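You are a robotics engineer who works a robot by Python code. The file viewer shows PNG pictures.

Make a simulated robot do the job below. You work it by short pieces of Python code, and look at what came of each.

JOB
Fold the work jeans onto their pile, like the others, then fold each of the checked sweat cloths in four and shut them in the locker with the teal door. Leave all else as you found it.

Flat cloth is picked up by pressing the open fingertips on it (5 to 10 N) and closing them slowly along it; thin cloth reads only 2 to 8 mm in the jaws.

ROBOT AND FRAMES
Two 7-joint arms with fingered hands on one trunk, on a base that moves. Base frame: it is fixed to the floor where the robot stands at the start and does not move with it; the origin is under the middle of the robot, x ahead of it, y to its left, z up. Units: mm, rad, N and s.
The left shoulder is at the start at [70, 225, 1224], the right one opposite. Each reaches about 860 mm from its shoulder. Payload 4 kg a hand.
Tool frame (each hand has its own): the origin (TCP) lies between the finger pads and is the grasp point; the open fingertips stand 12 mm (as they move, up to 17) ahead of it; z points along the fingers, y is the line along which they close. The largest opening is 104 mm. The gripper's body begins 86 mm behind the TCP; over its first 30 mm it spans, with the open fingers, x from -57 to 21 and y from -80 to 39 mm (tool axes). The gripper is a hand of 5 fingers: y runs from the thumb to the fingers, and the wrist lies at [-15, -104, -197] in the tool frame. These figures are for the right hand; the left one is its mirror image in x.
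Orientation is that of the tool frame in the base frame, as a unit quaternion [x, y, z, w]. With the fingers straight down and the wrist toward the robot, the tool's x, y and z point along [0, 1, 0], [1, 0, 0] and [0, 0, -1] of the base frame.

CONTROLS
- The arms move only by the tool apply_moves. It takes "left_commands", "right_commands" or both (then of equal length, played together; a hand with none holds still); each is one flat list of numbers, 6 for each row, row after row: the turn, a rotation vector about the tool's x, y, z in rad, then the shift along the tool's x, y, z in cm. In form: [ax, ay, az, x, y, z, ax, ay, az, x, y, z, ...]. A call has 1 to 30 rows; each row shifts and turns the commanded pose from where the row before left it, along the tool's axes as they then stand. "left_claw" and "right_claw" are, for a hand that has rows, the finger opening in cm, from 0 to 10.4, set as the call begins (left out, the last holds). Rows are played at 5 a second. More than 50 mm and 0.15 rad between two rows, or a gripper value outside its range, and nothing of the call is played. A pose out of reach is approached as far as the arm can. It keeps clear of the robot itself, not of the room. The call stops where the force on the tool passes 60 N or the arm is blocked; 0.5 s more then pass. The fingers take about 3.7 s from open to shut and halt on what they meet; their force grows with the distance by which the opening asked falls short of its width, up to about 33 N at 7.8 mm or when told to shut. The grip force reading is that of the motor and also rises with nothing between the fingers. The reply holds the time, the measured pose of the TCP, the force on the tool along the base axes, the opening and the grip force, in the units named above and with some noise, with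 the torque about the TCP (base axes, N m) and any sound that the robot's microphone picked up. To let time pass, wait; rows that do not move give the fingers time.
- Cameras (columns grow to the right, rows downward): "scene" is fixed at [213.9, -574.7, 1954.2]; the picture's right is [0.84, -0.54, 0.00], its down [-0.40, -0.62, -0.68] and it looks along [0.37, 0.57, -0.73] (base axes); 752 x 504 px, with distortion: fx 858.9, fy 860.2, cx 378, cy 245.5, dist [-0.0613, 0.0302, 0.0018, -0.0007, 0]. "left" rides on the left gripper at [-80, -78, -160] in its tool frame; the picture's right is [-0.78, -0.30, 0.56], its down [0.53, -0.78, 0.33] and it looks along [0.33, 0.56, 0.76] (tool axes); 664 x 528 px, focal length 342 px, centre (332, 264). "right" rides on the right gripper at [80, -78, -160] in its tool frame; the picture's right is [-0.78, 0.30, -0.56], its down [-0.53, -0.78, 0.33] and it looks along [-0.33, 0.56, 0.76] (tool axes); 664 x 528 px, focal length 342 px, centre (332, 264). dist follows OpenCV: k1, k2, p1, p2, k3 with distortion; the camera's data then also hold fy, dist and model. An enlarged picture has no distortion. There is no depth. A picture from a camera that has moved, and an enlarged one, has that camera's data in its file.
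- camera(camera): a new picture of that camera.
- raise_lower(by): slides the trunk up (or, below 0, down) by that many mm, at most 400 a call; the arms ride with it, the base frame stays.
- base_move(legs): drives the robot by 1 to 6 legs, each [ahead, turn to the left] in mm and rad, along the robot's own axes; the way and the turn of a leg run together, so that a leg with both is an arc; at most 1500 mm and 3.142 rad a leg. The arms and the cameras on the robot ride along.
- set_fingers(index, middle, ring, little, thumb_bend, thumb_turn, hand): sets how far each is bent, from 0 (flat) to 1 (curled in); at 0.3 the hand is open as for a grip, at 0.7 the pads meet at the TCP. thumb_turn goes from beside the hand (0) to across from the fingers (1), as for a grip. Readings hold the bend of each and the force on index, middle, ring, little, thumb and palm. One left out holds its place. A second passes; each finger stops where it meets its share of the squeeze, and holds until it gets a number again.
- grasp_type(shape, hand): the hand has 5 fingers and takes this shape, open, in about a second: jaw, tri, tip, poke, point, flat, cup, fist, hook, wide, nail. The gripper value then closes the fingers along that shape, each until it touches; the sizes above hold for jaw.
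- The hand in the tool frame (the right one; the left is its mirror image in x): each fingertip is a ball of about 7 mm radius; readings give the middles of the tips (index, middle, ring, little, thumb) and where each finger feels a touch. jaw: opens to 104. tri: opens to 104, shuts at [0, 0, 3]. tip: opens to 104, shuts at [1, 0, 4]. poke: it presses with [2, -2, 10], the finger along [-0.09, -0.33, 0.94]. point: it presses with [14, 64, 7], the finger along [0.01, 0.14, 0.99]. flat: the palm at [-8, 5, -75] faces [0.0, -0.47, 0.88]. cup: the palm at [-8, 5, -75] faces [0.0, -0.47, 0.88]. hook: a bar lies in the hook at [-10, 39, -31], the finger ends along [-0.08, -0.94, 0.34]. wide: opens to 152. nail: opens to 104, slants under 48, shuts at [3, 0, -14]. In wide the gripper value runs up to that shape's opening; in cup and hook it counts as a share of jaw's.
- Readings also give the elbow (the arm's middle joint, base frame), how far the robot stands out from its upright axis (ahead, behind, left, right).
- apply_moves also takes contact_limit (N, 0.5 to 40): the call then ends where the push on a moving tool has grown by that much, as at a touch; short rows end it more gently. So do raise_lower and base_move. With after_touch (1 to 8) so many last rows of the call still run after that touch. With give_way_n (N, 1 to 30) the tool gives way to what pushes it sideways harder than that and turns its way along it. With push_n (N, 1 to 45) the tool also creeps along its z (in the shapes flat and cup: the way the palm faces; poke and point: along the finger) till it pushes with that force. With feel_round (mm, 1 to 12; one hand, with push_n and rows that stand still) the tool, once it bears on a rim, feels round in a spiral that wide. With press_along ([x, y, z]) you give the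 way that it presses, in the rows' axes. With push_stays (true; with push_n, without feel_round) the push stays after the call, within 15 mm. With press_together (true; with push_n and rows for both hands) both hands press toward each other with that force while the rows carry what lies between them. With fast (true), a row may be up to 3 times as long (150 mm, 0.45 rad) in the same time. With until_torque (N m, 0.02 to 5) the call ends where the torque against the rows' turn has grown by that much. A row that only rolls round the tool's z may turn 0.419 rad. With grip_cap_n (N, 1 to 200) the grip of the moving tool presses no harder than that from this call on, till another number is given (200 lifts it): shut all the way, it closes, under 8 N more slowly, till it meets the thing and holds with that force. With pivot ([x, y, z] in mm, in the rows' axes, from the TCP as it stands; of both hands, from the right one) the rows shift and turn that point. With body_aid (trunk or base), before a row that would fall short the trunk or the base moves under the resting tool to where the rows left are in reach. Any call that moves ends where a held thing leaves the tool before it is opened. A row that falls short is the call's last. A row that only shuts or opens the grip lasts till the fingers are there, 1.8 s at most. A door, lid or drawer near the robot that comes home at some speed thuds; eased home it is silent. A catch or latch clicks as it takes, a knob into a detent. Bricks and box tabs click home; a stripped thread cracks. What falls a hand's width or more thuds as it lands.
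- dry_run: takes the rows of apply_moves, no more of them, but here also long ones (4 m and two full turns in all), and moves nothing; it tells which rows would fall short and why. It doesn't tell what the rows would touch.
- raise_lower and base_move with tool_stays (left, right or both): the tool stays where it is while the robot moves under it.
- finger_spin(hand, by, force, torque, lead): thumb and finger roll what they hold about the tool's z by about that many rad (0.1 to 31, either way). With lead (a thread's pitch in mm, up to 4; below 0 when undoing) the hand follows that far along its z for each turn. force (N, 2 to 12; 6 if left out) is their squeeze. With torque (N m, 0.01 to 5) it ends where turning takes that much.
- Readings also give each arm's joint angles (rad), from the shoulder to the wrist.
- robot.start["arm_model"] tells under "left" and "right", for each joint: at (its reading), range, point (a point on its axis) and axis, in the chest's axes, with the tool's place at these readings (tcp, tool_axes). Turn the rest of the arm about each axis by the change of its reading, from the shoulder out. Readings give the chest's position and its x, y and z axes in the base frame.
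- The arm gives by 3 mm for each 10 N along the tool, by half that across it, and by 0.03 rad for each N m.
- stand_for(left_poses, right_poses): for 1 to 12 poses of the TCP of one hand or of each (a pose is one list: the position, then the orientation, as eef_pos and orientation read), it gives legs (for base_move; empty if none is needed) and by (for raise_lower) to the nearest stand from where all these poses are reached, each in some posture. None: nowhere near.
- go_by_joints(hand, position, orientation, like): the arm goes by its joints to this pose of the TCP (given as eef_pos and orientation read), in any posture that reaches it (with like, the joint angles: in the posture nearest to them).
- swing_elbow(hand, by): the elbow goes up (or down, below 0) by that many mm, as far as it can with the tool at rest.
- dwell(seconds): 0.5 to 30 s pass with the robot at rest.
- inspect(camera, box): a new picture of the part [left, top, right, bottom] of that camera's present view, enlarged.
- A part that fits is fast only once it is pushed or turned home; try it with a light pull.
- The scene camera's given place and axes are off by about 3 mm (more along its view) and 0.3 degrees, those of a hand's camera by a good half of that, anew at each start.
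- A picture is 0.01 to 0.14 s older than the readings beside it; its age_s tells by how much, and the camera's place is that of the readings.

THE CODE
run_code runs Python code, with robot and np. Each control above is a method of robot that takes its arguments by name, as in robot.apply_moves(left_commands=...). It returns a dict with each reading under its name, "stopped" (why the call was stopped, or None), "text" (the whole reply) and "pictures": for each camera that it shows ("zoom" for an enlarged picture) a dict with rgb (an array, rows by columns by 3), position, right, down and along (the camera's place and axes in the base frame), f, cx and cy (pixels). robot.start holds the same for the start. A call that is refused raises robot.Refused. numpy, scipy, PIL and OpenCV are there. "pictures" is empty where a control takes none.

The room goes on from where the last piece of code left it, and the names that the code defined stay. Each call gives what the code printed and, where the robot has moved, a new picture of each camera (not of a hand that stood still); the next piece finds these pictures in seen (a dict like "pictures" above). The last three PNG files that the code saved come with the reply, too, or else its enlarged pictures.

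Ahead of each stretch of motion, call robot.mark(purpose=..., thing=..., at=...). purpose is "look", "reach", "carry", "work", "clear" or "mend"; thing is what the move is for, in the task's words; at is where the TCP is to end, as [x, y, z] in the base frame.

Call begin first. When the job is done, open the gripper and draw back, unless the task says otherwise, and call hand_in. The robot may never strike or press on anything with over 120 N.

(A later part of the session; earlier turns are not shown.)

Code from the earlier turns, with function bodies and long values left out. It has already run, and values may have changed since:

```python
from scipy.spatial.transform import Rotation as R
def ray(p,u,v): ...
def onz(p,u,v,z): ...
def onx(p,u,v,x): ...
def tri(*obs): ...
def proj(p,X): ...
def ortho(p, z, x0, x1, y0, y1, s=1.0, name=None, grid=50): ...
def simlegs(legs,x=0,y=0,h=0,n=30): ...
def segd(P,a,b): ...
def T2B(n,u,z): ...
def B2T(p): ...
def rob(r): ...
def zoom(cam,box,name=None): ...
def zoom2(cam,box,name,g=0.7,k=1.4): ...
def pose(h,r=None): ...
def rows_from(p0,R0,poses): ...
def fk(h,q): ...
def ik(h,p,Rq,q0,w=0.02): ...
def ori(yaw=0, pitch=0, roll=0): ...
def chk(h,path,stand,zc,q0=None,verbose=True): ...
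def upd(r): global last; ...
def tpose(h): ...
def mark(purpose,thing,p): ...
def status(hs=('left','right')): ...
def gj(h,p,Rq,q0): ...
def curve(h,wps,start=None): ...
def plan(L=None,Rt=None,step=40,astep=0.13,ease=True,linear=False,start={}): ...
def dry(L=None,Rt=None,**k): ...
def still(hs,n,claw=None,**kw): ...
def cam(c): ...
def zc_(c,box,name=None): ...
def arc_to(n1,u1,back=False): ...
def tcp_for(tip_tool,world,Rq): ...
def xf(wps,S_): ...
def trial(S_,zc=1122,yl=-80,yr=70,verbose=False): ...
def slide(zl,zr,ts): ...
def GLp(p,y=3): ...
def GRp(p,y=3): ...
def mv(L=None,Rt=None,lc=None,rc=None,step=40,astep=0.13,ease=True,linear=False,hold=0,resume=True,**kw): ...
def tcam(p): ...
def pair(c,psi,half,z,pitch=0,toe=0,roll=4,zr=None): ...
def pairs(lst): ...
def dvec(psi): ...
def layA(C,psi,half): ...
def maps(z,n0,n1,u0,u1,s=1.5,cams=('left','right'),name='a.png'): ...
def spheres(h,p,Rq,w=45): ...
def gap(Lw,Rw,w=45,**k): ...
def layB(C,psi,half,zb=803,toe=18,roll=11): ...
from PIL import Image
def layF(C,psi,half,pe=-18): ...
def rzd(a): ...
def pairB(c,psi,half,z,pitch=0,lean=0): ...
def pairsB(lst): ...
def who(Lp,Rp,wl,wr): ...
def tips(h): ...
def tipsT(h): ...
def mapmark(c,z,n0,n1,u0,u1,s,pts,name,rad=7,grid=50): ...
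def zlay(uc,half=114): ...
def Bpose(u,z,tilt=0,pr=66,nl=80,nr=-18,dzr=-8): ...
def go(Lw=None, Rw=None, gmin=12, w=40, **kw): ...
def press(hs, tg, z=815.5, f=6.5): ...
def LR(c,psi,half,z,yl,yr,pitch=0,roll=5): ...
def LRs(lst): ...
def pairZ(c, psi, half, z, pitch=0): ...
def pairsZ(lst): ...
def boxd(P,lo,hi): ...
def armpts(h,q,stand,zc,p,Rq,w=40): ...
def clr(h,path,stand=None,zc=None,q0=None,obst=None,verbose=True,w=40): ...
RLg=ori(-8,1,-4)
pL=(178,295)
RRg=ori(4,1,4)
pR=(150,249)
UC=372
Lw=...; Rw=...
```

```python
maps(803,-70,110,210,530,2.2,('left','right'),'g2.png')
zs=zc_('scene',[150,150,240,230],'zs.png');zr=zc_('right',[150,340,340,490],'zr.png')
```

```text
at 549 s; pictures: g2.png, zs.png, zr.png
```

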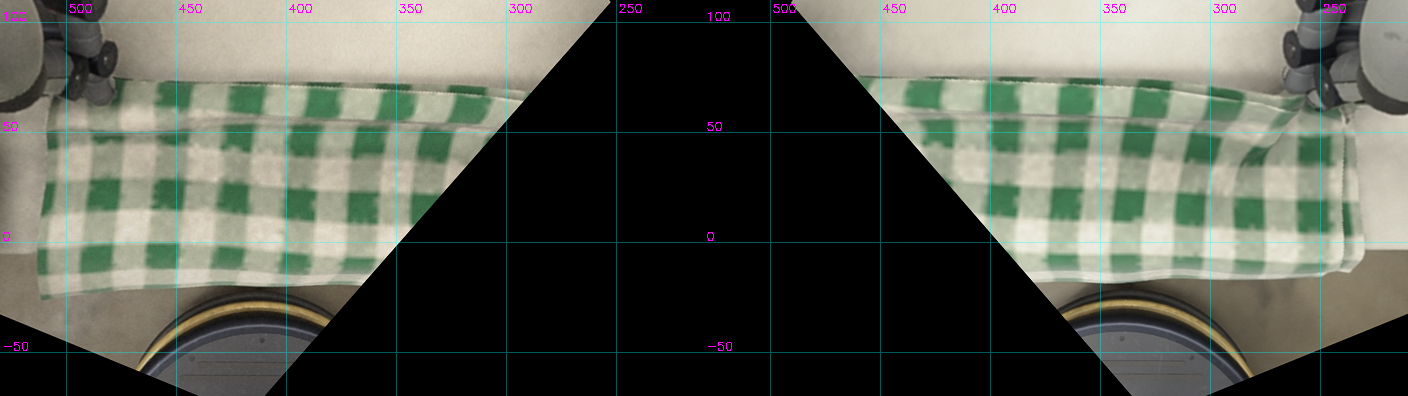

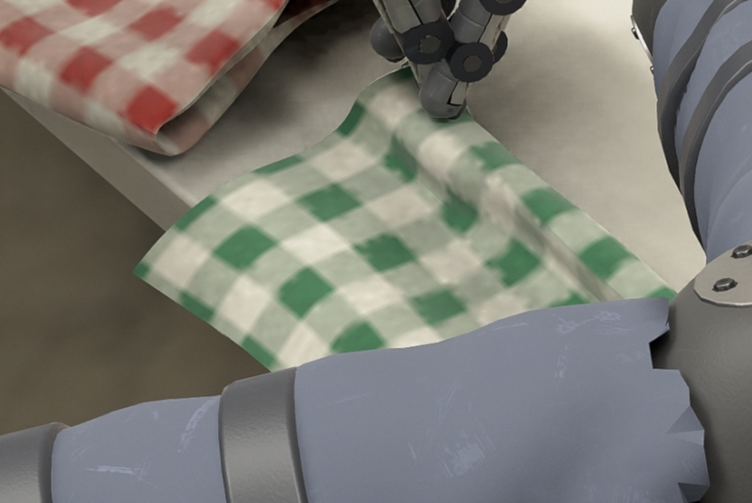

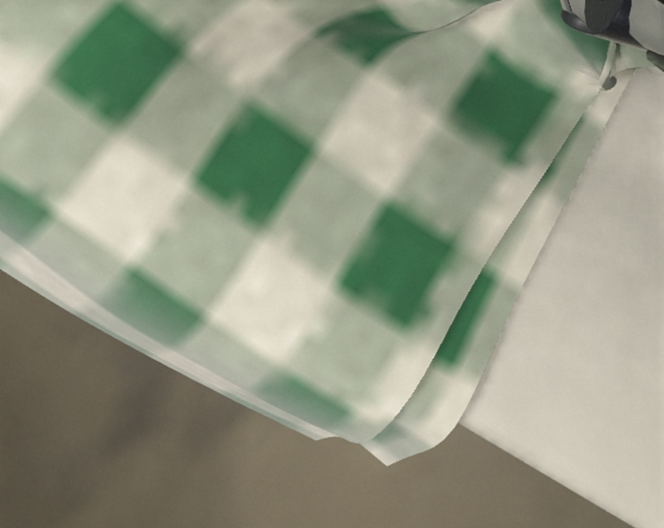

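```python
L1,R1=pairs([((77,UC),0,113.5,824,-14,7,4)])
mark('clear','green sweat cloth',R1[-1][0])
r=mv(L1,R1,lc=24,rc=24,step=2.5,hold=2)
RLs=ori(-88,1,-3);RRf=ori(0,66,0)
Lw=[((82,486,862),ori(-10,-8,-4)),((80,440,885),ori(-45,0,-4)),((72,390,880),ori(-78,1,-3)),((66,374,862),RLs)]
Rw=[((80,258,862),ori(7,-8,4)),((30,275,885),ori(5,20,2)),((-38,335,850),ori(2,50,0)),((-52,374,804),RRf)]
print(clr('right',Rw));print(clr('left',Lw))
dry(Lw,Rw,step=28,astep=0.14);print(gap(Lw,Rw,60))
```

```text
[ 80 258 862] 0.0 0.0 [ 1.81  0.65 -2.05  1.83  1.19 -0.92  1.25] elb [-141.  -29. 1180.] clear 56
[ 30 275 885] 0.0 0.0 [ 1.64  0.75 -1.99  2.3   0.31 -1.3   1.8 ] elb [-155.  -55. 1132.] clear 57
[-38 335 850] 0.0 0.0 [ 1.13  0.42 -2.11  2.25 -0.62 -1.98  1.85] elb [-134.   40.  982.] clear 67
[-52 374 804] 0.0 0.0 [ 0.81  0.28 -2.06  1.87 -1.09 -1.98  1.8 ] elb [-182.   82.  895.] clear 132
55.546308702398484
[ 82 486 862] 0.0 0.0 [ 1.51  0.68 -1.66  1.8   1.08 -1.14  1.11] elb [-135.  799. 1106.] clear 422
[ 80 440 885] 0.0 0.0 [ 1.48  0.68 -1.58  1.75  1.33 -0.89  0.39] elb [-135.  798. 1099.] clear 409
[ 72 390 880] 0.0 0.0 [ 1.37  0.5  -1.42  1.51  1.7  -1.02 -0.44] elb [-112.  749. 1066.] clear 349
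[ 66 374 862] 0.0 0.0 [ 1.33  0.43 -1.4   1.41  1.77 -1.08 -0.66] elb [-105.  727. 1052.] clear 333
333.03519128871574
14 rows: ['every row is in reach']
55
at 551 s; pictures: scene, right, left
```

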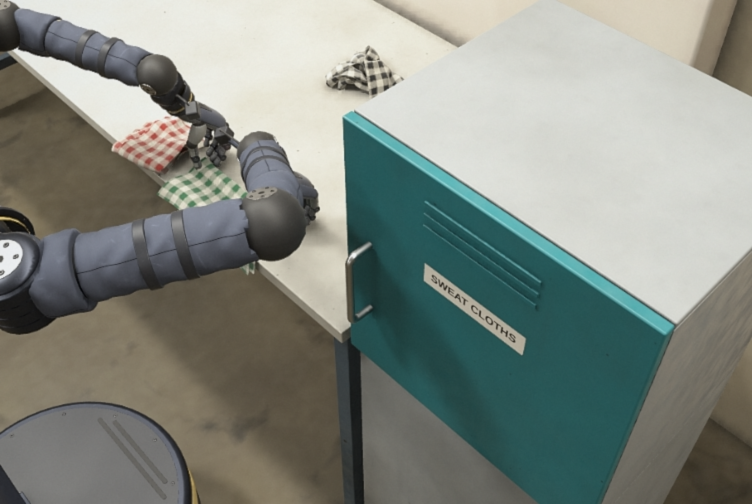

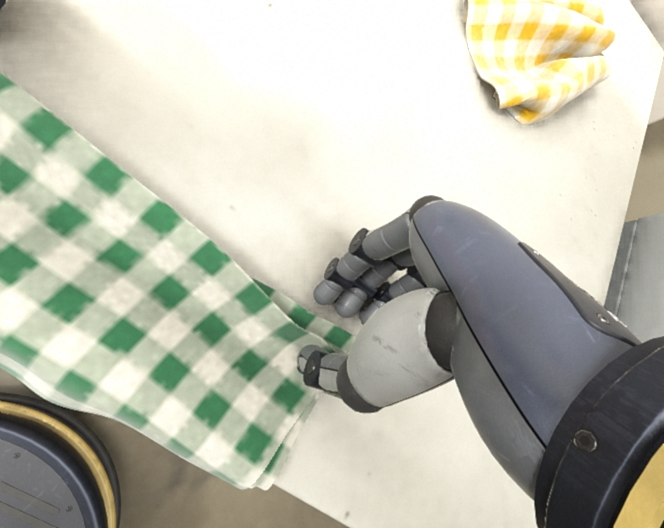

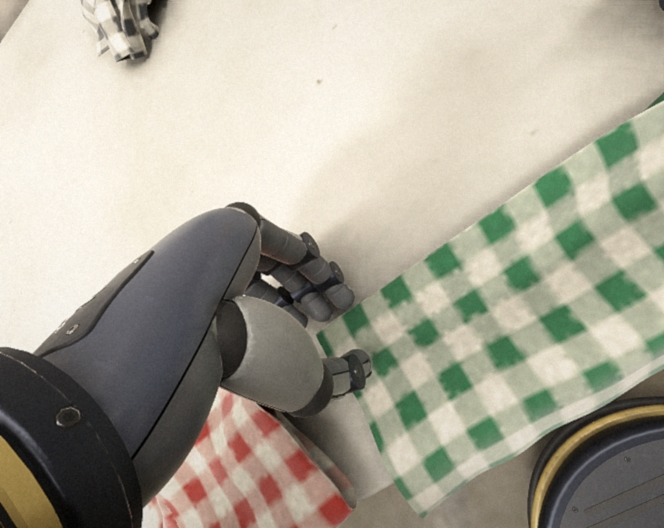

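```python
mark('reach','green sweat cloth',Rw[-1][0])
r=go(Lw,Rw,lc=34,rc=60,step=28,astep=0.14,w=60)
status()
maps(806,-60,120,210,530,2.2,('left','right'),'g2.png')
zs=zc_('scene',[150,150,310,280],'zs.png')
```

```text
t 554.5 stopped None rob [-4.76137e+02  3.84210e+02 -5.00000e-03] zc 1123.1
  left [ 66.6 374.  862.3] y [ 0.04 -1.    0.02] z [-0.05 -0.03 -1.  ] F [ 0.8 -1.1  1.2] w 31.6 gf 0.1 [0.1, 0.1, 0.1, 0.0, 0.0, 0.2] q [ 1.39  0.44 -1.5   1.42  1.85 -1.   -0.67] elb [-100.  732. 1070.]
  right [-52.4 374.9 804.7] y [ 0.41 -0.    0.91] z [ 0.91  0.   -0.41] F [ 1.7 -1.3 -0.5] w 59.1 gf 0.1 [0.0, 0.1, 0.0, 0.0, 0.0, 0.0] q [ 0.82  0.28 -2.07  1.88 -1.08 -1.98  1.8 ] elb [-180.   83.  896.]
at 555 s; pictures: scene, right, left, g2.png, zs.png
```

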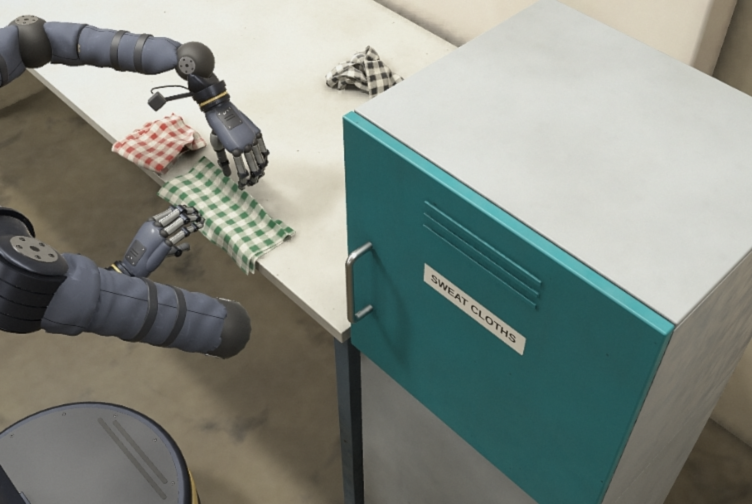

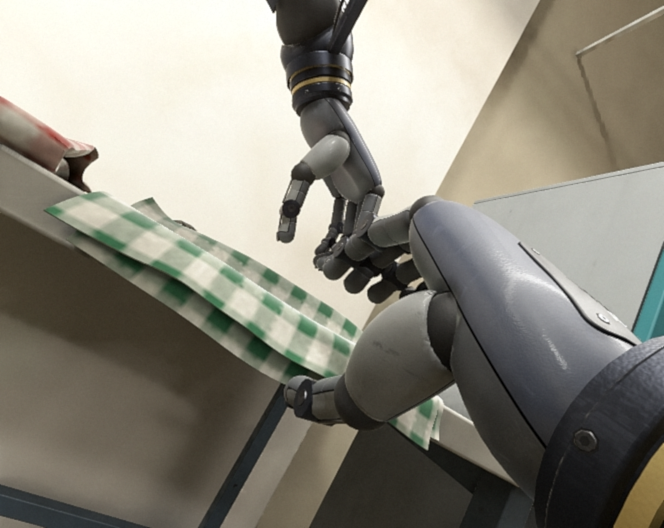

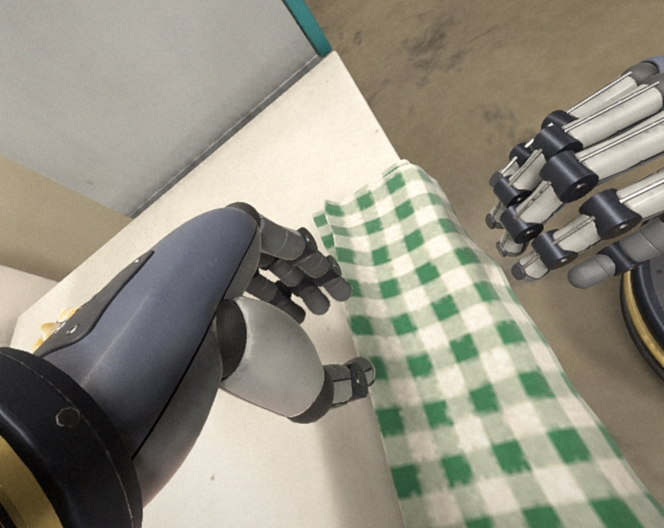

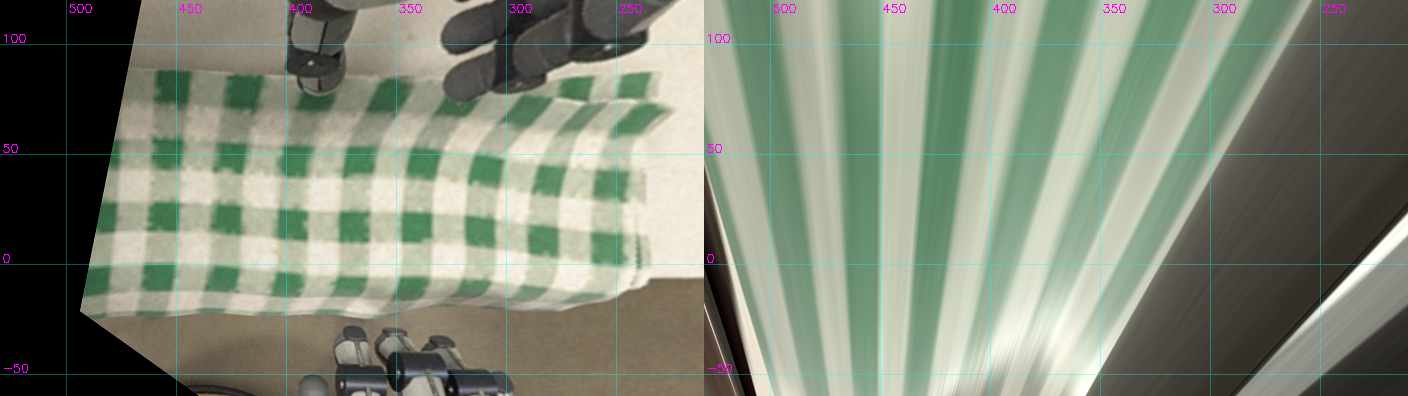

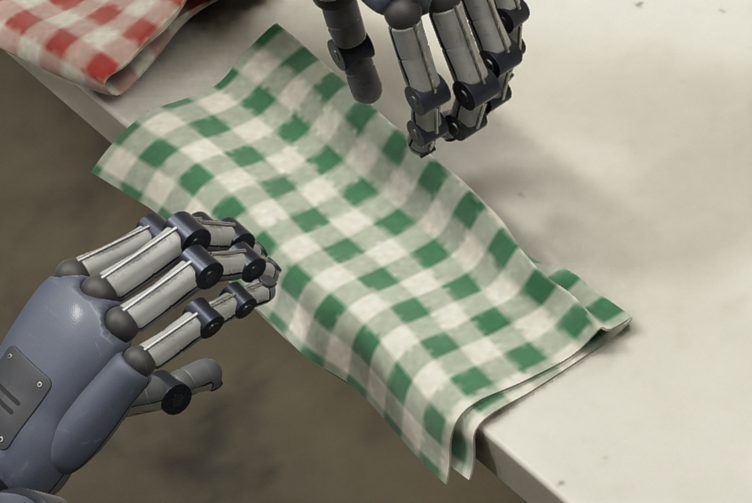

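```python
zr=zc_('right',[150,230,370,420],'zr.png');pr_=cam('right');pl_=cam('left');ps_=cam('scene')
def onn(p,u,v,n):
    o,d=ray(p,u,v);return o+d*(n-o[0])/d[0]
print(np.round(pr_['position']))
for n in (-14,-22,-30):
    print(n,'lower',onn(pr_,232,349,n).round(),onn(pr_,282,382,n).round(),'top',onn(pr_,245,328,n).round(),onn(pr_,290,360,n).round())
print('top left corner',tri((pr_,44,210),(zs,93,172)),'right corners',tri((pr_,427,449),(zs,445,483)),tri((pr_,427,449),(zs,470,480)))
zl=zc_('left',[300,190,560,500],'zl.png')
```

```text
[-230.  454.  800.]
-14 lower [-14. 405. 767.] [-14. 365. 763.] top [-14. 405. 781.] [-14. 368. 777.]
-22 lower [-22. 406. 768.] [-22. 368. 764.] top [-22. 406. 782.] [-22. 371. 778.]
-30 lower [-30. 408. 769.] [-30. 372. 765.] top [-30. 408. 783.] [-30. 374. 779.]
top left corner (array([-27.1, 519.7, 785.1]), [1.0, 1.0]) right corners (array([-20.8, 239.5, 769.2]), [1.6, 1.6]) (array([-12.1, 231.9, 768.8]), [2.9, 2.9])
at 555 s; pictures: zr.png, zl.png
```

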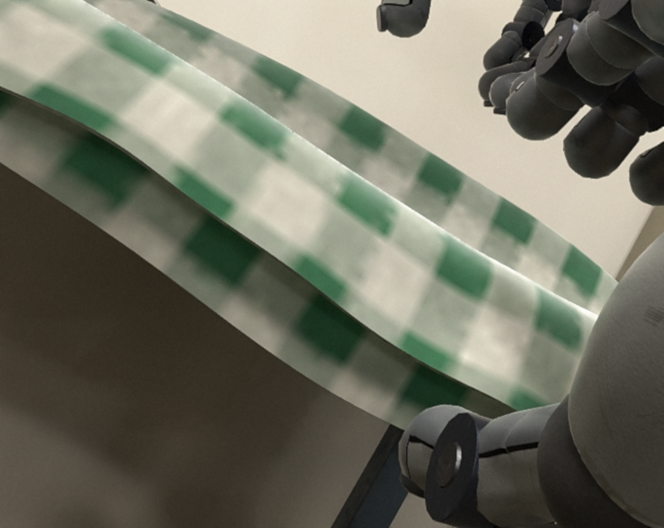

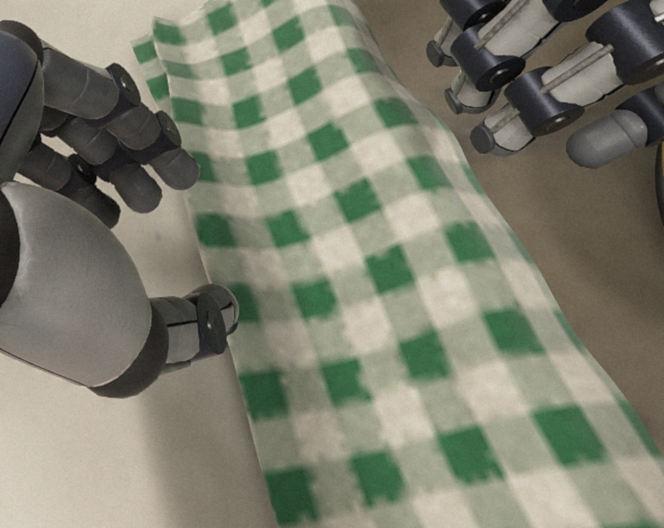

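```python
RLs=ori(-88,1,-7);pL=(66,370);UF=378
mark('reach','green sweat cloth',(-5,UF,802))
r=go([((*pL,838),RLs),((*pL,816),RLs)],[((-48,UF,792),RRf),((-38,UF,786),RRf)],rc=56,step=14,w=50)
r=still(['left'],4,push_n=6.5,push_stays=True)
r=go(None,[((13,UF,786.5),RRf),((9,UF,794),RRf),((-5,UF,802),RRf)],step=9,gmin=3,w=45,contact_limit=12)
status();print(tipsT('right').round(1))
zr=zc_('right',[150,230,400,440],'zr.png');zs=zc_('scene',[170,170,270,260],'zs.png')
```

```text
t 560.6 stopped None rob [-4.76039e+02  3.84191e+02 -5.00000e-03] zc 1123.9
  left [ 65.5 369.3 813.5] y [ 0.04 -1.    0.02] z [-0.11 -0.02 -0.99] F [-0.7  0.1  7.4] w 33.3 gf 0.1 [0.0, 0.1, 0.0, 0.0, 0.1, 0.0] q [ 1.31  0.38 -1.52  1.3   1.87 -1.   -0.75] elb [-100.  713. 1044.]
  right [ -4.9 377.6 802.5] y [ 0.41 -0.    0.91] z [ 0.91 -0.01 -0.41] F [ 2.3 -0.7 -1.9] w 56.6 gf 0.1 [0.0, 0.1, 0.1, 0.0, 0.1, 0.0] q [ 0.64  0.35 -1.75  1.79 -1.2  -1.68  1.76] elb [-222.   64.  868.]
[[ 13.  383.7 832.5]
 [ 13.5 366.  834.3]
 [  9.6 350.6 835.6]
 [ -0.9 335.8 842.5]
 [-16.8 378.4 768.1]]
at 561 s; pictures: scene, right, left, zr.png, zs.png
```

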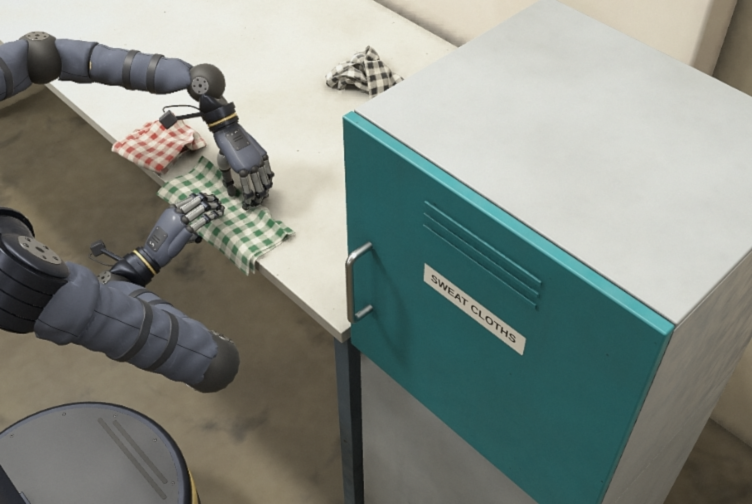

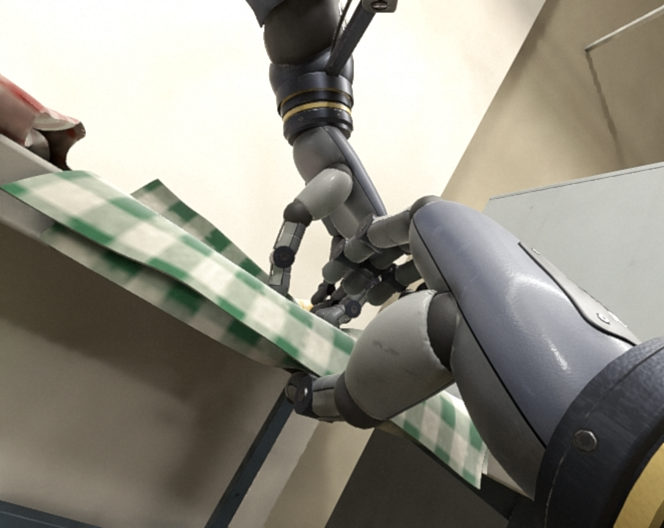

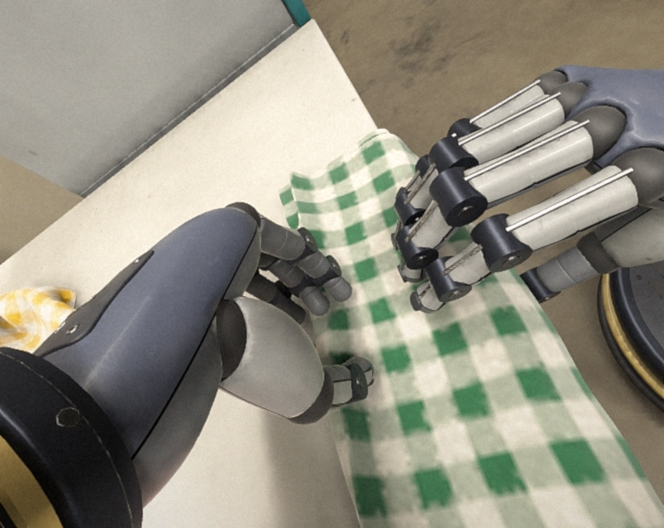

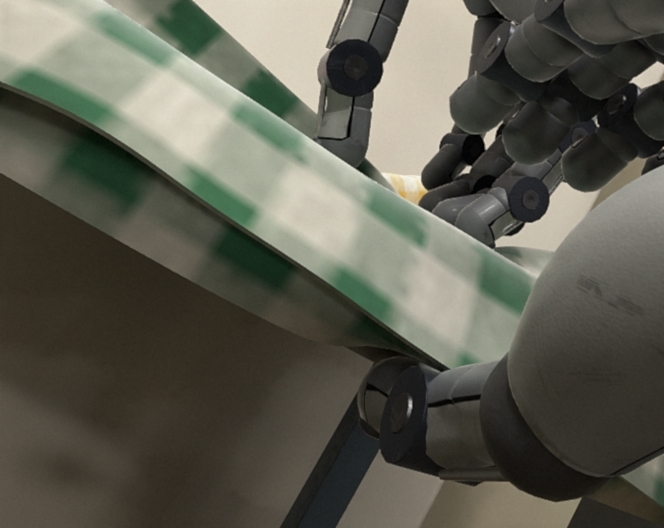

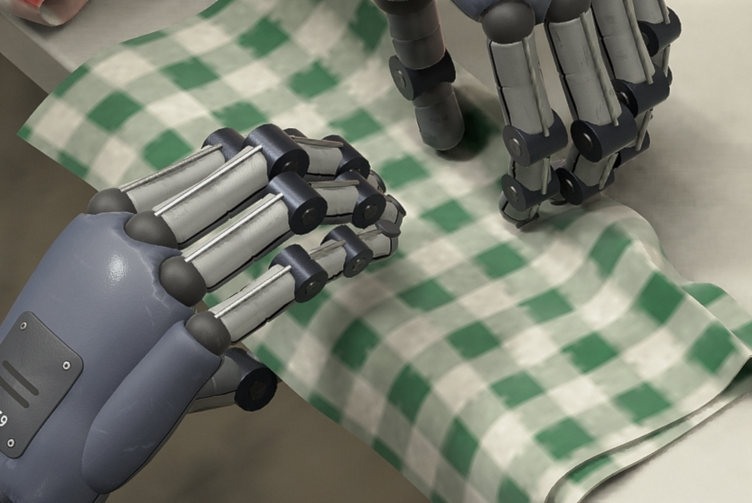

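```python
mark('work','green sweat cloth',(-17,UF,810))
def rowsR(h,poses):
    p0,R0=tpose(h);return rows_from(p0,R0,[(np.array(p,float),q) for p,q in poses])
path=[(-10,805),(-14,807),(-17,808.5),(-19,811),(-21,813),(-21,814),(-19,813),(-17,811.5),(-16.5,810),(-16.5,809.5),(-16.5,809.5),(-16.5,809.5),(-16.5,809.5)]
r=upd(robot.apply_moves(right_commands=rowsR('right',[((a,UF,b),RRf) for a,b in path]),right_claw=0))
status(['right']);print(tipsT('right').round(1))
z1=zc_('right',[150,230,400,440],'z1.png')
r=still(['left'],8,claw=0,push_n=6.5)
pl,_=tpose('left')
r=go([((pl[0]-1.5,pl[1],850),RLs)],[((-16,UF-1,843),RRf)],step=10,w=0,gmin=5)
status()
z2=zc_('right',[100,200,400,470],'z2.png');zs=zc_('scene',[160,150,290,270],'zs.png')
```

```text
t 563.7 stopped None rob [-4.76137e+02  3.84210e+02 -5.00000e-03] zc 1123.7
  right [-16.8 377.7 809.1] y [0.41 0.01 0.91] z [ 0.91 -0.01 -0.41] F [ 0.5 -1.   0.5] w 0.0 gf 32.8 [0.0, 0.0, 0.1, 0.0, 0.1, 0.0] q [ 0.64  0.36 -1.77  1.83 -1.21 -1.7   1.73] elb [-223.   62.  869.]
[[-10.8 384.4 812.1]
 [-10.3 367.8 810.9]
 [-16.7 349.8 808.1]
 [-28.  335.4 817.2]
 [-15.5 377.5 800.2]]
t 569.4 stopped None rob [-4.76137e+02  3.84210e+02 -5.00000e-03] zc 1123.7
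  left [ 64.4 369.9 846.4] y [ 0.04 -1.    0.01] z [-0.13 -0.02 -0.99] F [ 1.5 -0.1 -1.4] w 0.0 gf 32.8 [0.1, 0.0, 0.0, 0.0, 0.1, 0.0] q [ 1.35  0.39 -1.49  1.33  1.89 -1.06 -0.7 ] elb [ -98.  717. 1058.]
  right [-15.9 377.1 842.5] y [ 0.41 -0.    0.91] z [ 0.91  0.   -0.41] F [ 1.  -0.5 -1.7] w 0.0 gf 33.1 [0.0, 0.0, 0.1, 0.1, 0.0, 0.1] q [ 0.68  0.38 -1.75  1.94 -1.18 -1.71  1.65] elb [-214.   56.  877.]
at 570 s; pictures: scene, right, left, z1.png, z2.png, zs.png
```

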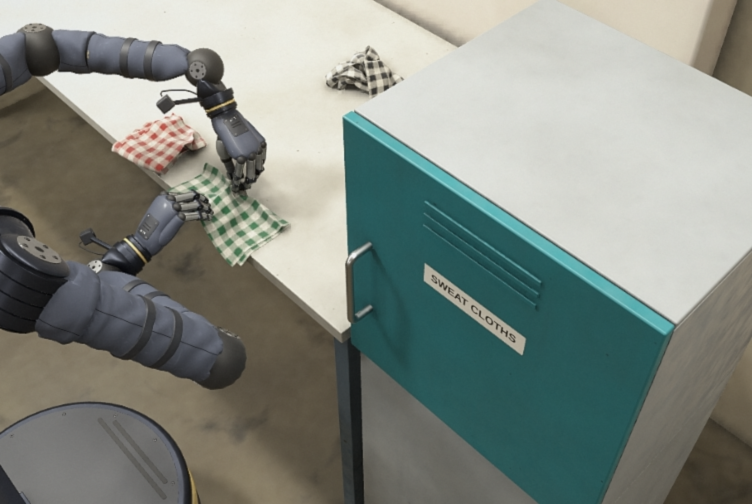

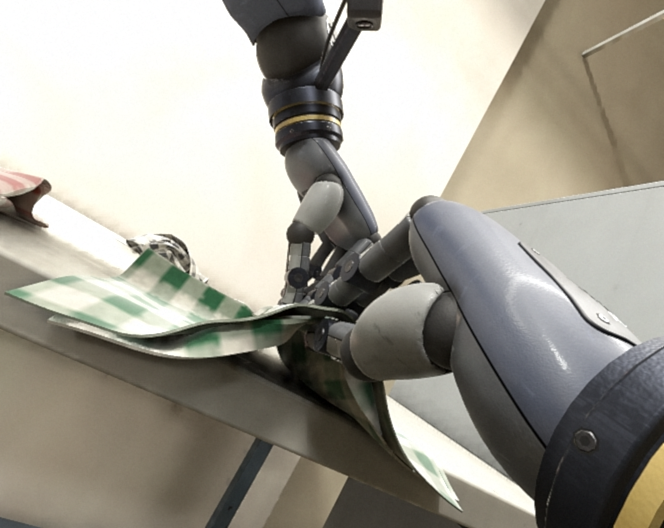

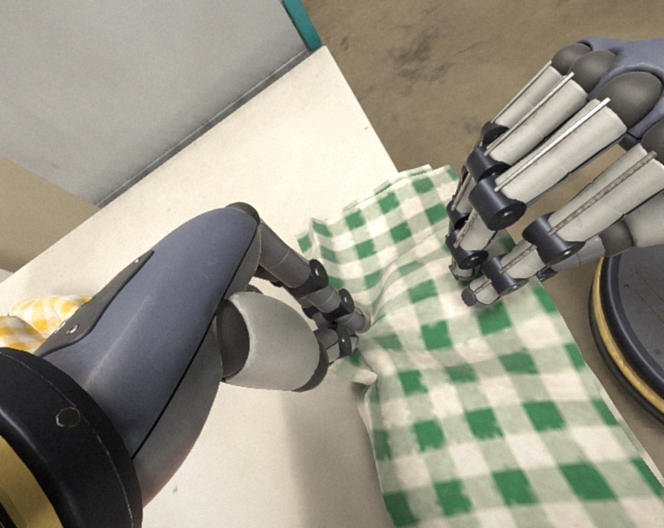

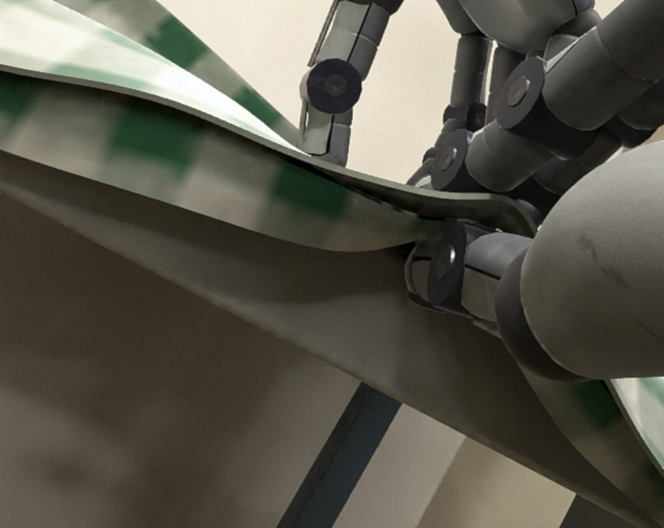

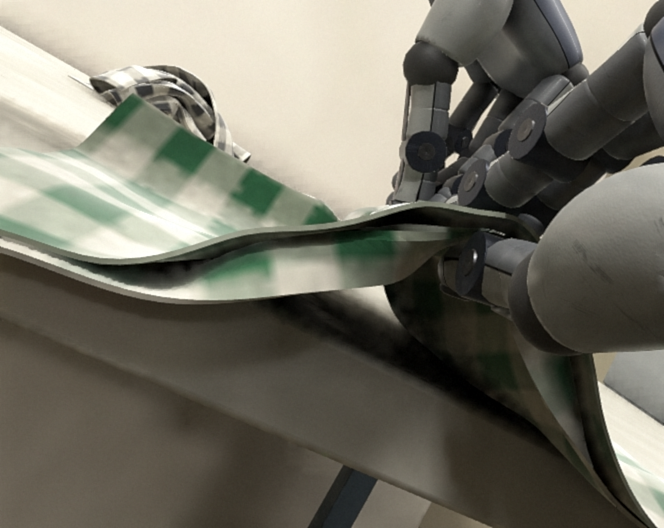

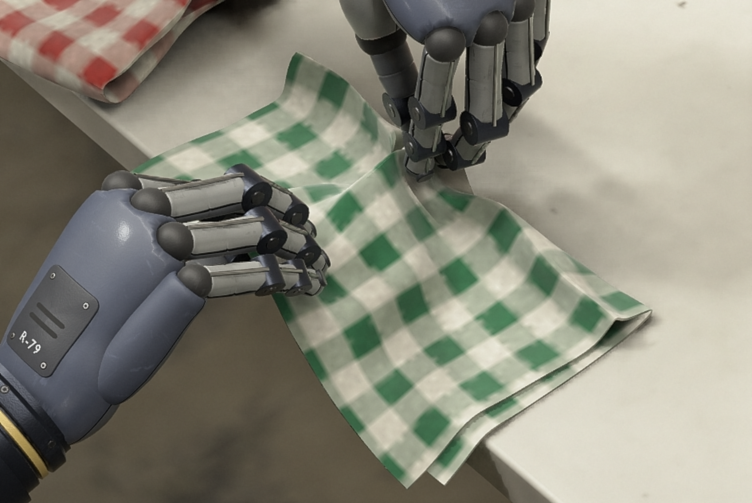

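```python
def Bp(u,z,tl=0,tr=0,dn=0,nl=64.5,nr=-16,du=6,RLs=RLs,RRf=RRf):
    return ((nl+dn,u,z),R.from_euler('x',-tl,degrees=True)*RLs),((nr+dn,u+du,z-6),R.from_euler('x',-tr,degrees=True)*RRf)
seq=[(358,910,0,0,8),(335,966,3,5,8)]
Lw=[Bp(*s)[0] for s in seq];Rw=[Bp(*s)[1] for s in seq]
seq2=[(352,930,8,14,6),(395,885,16,26,4),(450,850,25,38,3),(488,833,30,42,3)]
L2=[Bp(*s)[0] for s in seq2];R2=[Bp(*s)[1] for s in seq2]
dry(Lw+L2,Rw+R2,step=24);print(gap(Lw+L2,Rw+R2,0))
mark('work','green sweat cloth',R2[-1][0])
r=go(Lw,Rw,step=22,w=0,gmin=5)
status()
z2=zc_('right',[150,230,450,528],'z2.png');zs=zc_('scene',[140,100,280,240],'zs.png')
```

```text
16 rows: ['every row is in reach']
53
t 576.2 stopped None rob [-4.76137e+02  3.84210e+02 -5.00000e-03] zc 1123.1
  left [ 72.1 335.4 965.8] y [ 0.03 -1.    0.08] z [-0.12 -0.08 -0.99] F [ 0.7 -1.1  1. ] w 0.0 gf 32.7 [0.0, 0.0, 0.1, 0.0, 0.1, 0.0] q [ 1.52  0.33 -1.41  1.29  2.   -1.16 -0.62] elb [ -85.  696. 1112.]
  right [ -7.9 341.2 960. ] y [0.41 0.08 0.91] z [ 0.91 -0.04 -0.4 ] F [ 1.9 -1.2 -2.4] w 0.0 gf 33.0 [0.0, 0.0, 0.0, 0.0, 0.0, 0.0] q [ 0.85  0.5  -1.63  2.3  -1.   -1.72  1.33] elb [-186.   19.  924.]
at 577 s; pictures: scene, right, left, z2.png, zs.png
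```

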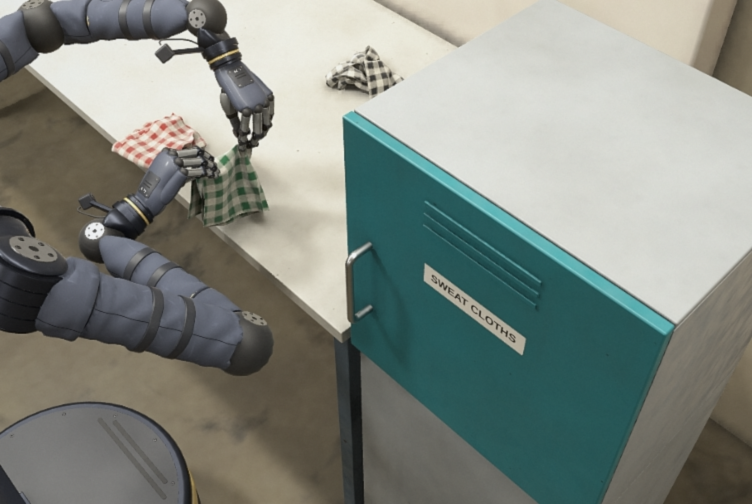

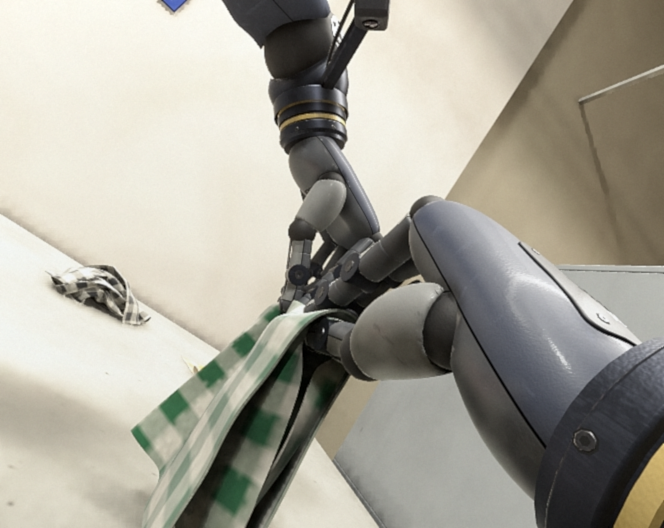

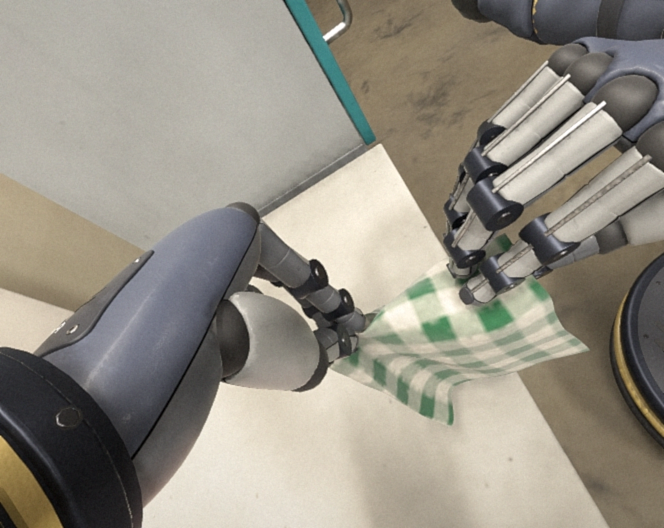

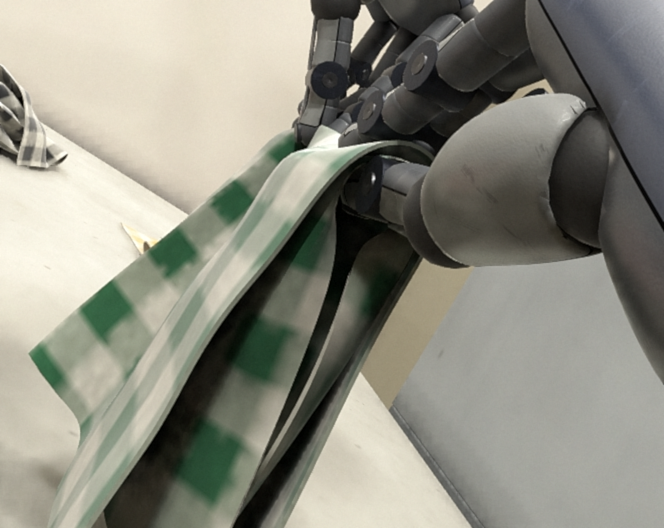

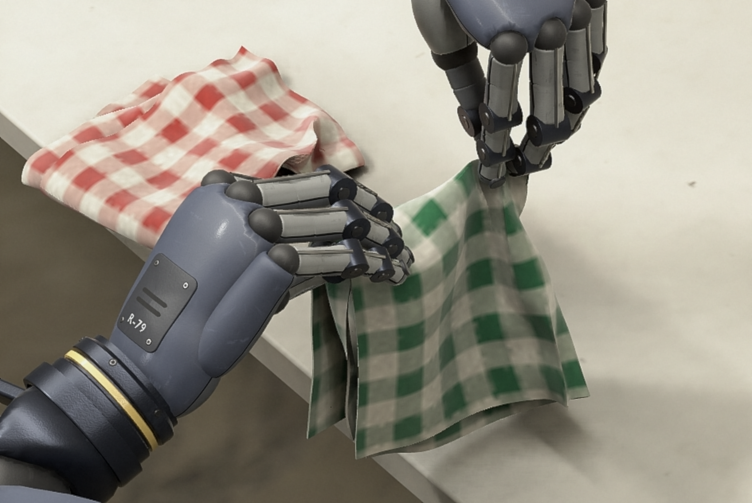

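```python
pl_=cam('left');pr_=cam('right')
print('before: left-half spine corner',tri((pl_,451,425),(pr_,131,430)),'near corner',tri((pl_,589,350),(zs,307,438)))
seq=[(325,962,28,38,8)]
r=go([Bp(*s)[0] for s in seq],[Bp(*s)[1] for s in seq],step=22,astep=0.1,w=0,gmin=5)
status()
zs=zc_('scene',[140,100,280,240],'zs.png')
```

```text
before: left-half spine corner (array([ 55. , 382.5, 844.5]), [0.6, 0.6]) near corner (array([-49.7, 366.1, 835.6]), [4.1, 4.1])
t 583.1 stopped None rob [-4.76039e+02  3.84191e+02 -5.00000e-03] zc 1124.1
  left [ 72.4 324.9 962.3] y [ 0.04 -0.88  0.48] z [-0.12 -0.48 -0.87] F [ 1.9 -0.8  0.9] w 0.0 gf 32.9 [0.1, 0.0, 0.0, 0.0, 0.0, 0.0] q [ 1.25  0.43 -1.18  1.37  2.14 -0.97 -0.88] elb [-109.  730. 1035.]
  right [ -7.9 331.1 955.8] y [0.4  0.56 0.72] z [ 0.92 -0.25 -0.32] F [ 2.7 -1.1 -1.1] w 0.0 gf 32.7 [0.0, 0.1, 0.0, 0.1, 0.0, 0.0] q [ 0.98  0.54 -1.75  2.34 -0.88 -1.68  0.86] elb [-167.    5.  959.]
at 583 s; pictures: scene, right, left, zs.png
```

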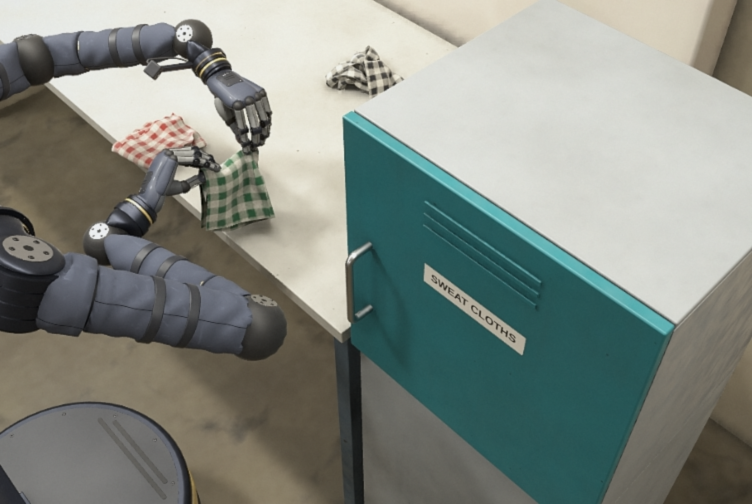

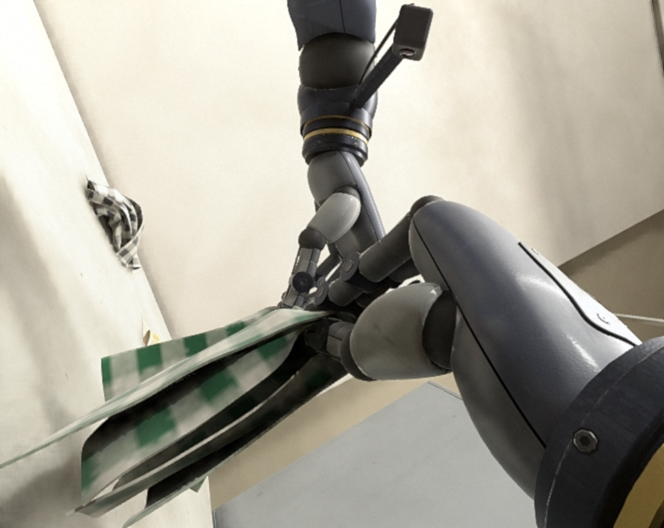

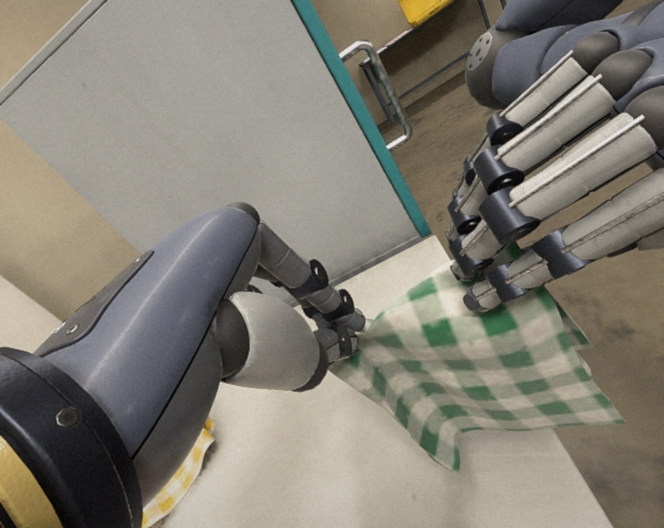

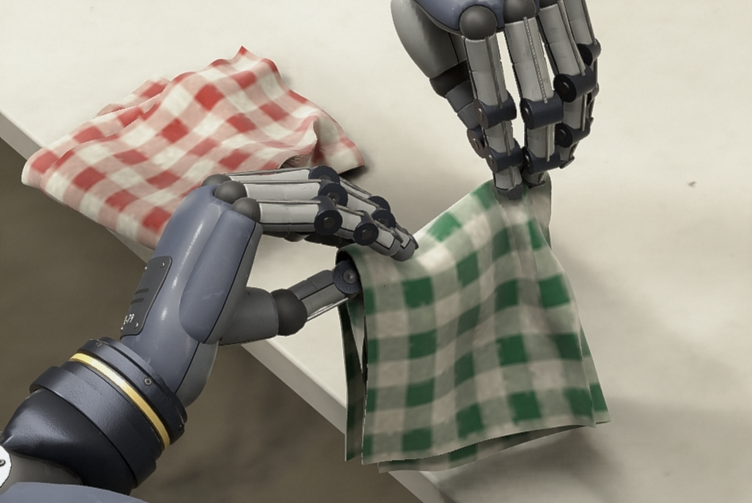

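```python
pl_=cam('left');pr_=cam('right')
print('left-half spine corner',tri((pl_,457,471),(pr_,102,358)),'near corner',tri((pl_,624,422),(zs,346,460)))
print('right half',tri((zs,362,463),(pr_,123,527)),tri((zs,362,463),(pl_,592,346)))
```

```text
left-half spine corner (array([ 60.7, 350.4, 836.7]), [0.3, 0.3]) near corner (array([-38.9, 346.3, 826.4]), [2.1, 2.1])
right half (array([-47.2, 311.2, 853.3]), [2.8, 2.8]) (array([-47.4, 313.3, 855.2]), [1.9, 1.9])
at 584 s; pictures: none, as the robot has not moved
```

```python
seq=[(326,934,28,38,8),(350,924,28,38,7),(392,912,29,40,6),(435,878,30,42,4),(470,848,31,44,3),(490,833,32,45,3)]
L2=[Bp(*s)[0] for s in seq];R2=[Bp(*s)[1] for s in seq]
mark('work','green sweat cloth',R2[-1][0])
r=go(L2[:3],R2[:3],step=14,w=0,gmin=5)
z1=zc_('scene',[140,100,280,240],'z1.png')
pr_=cam('right');Image.fromarray(pr_['rgb']).save('z0.png')
```

```text
at 587 s; pictures: scene, right, left, z1.png, z0.png
```

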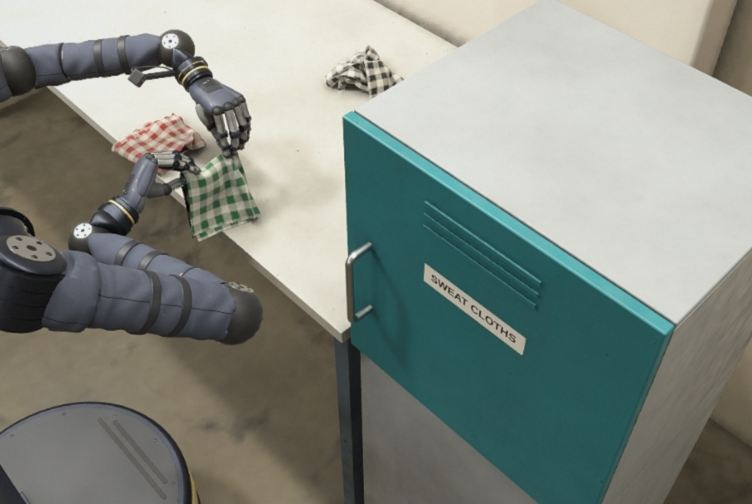

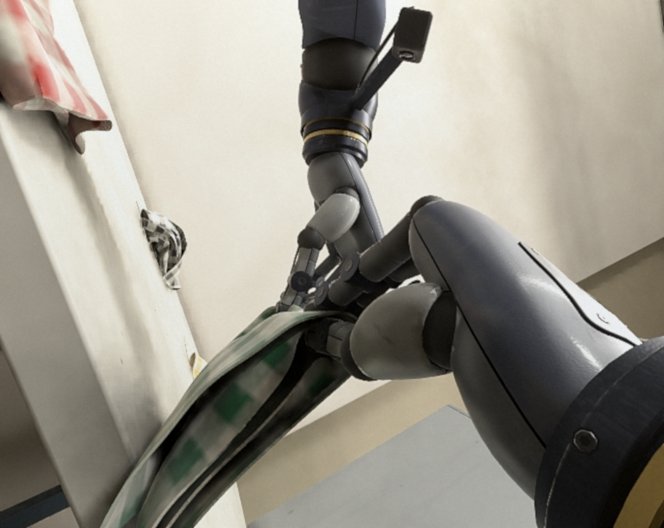

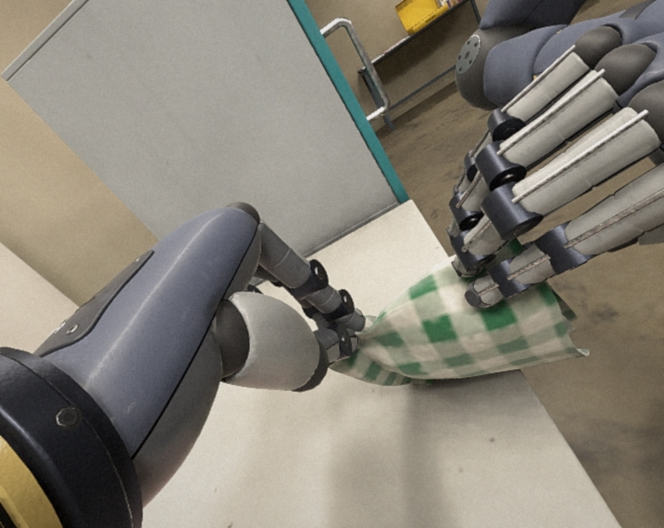

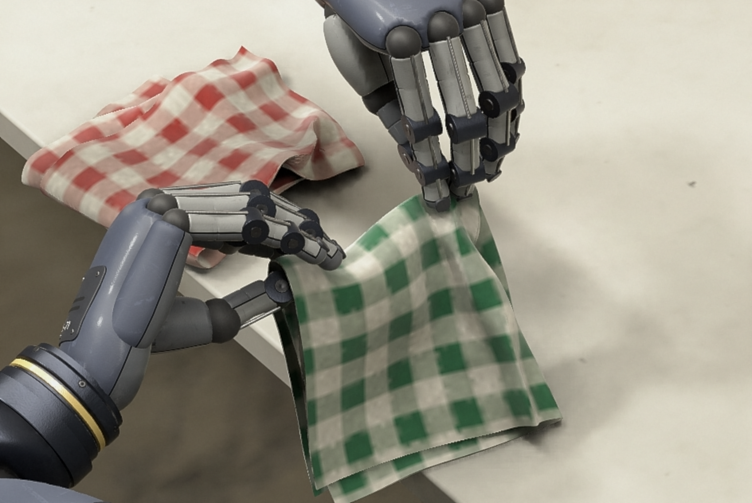

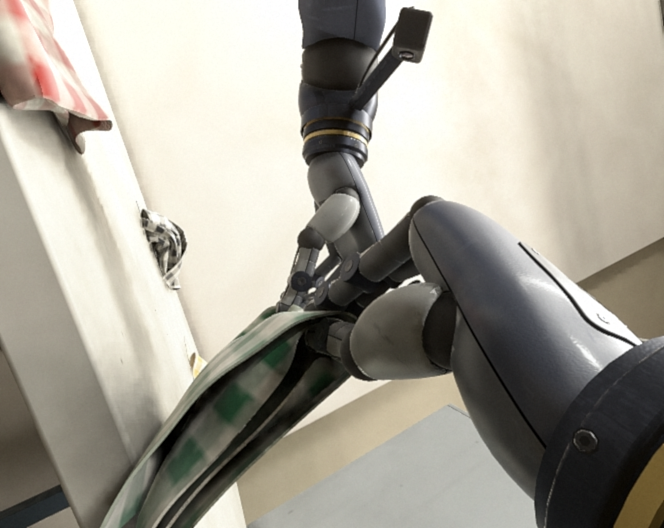

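```python
seq=[(432,878,30,42,9),(466,850,30,44,10),(486,834,30,45,10)]
L2=[Bp(*s)[0] for s in seq];R2=[Bp(*s)[1] for s in seq]
r=go(L2,R2,step=14,w=0,gmin=5)
status()
z1=zc_('scene',[140,120,280,260],'z1.png')
maps(812,-70,130,320,560,2.8,('left','scene'),'g2.png')
```

```text
t 589.0 stopped None rob [-4.76039e+02  3.84191e+02 -5.00000e-03] zc 1123.3
  left [ 74.2 486.5 833.9] y [ 0.03 -0.86  0.51] z [-0.12 -0.51 -0.85] F [ 1.8 -3.2 -1. ] w 0.0 gf 33.1 [0.1, 0.0, 0.0, 0.2, 0.0, 0.1] q [ 0.96  0.66 -1.07  1.23  2.29 -1.19 -1.36] elb [-175.  799.  977.]
  right [ -5.8 491.6 828.2] y [0.41 0.64 0.65] z [ 0.91 -0.29 -0.29] F [ 2.7 -1.  -1.1] w 0.0 gf 32.8 [0.0, 0.0, 0.0, 0.0, 0.0, 0.0] q [ 0.75  0.04 -1.79  1.65 -1.   -1.62  0.89] elb [-185.  167.  879.]
at 589 s; pictures: scene, right, left, z1.png, g2.png
```

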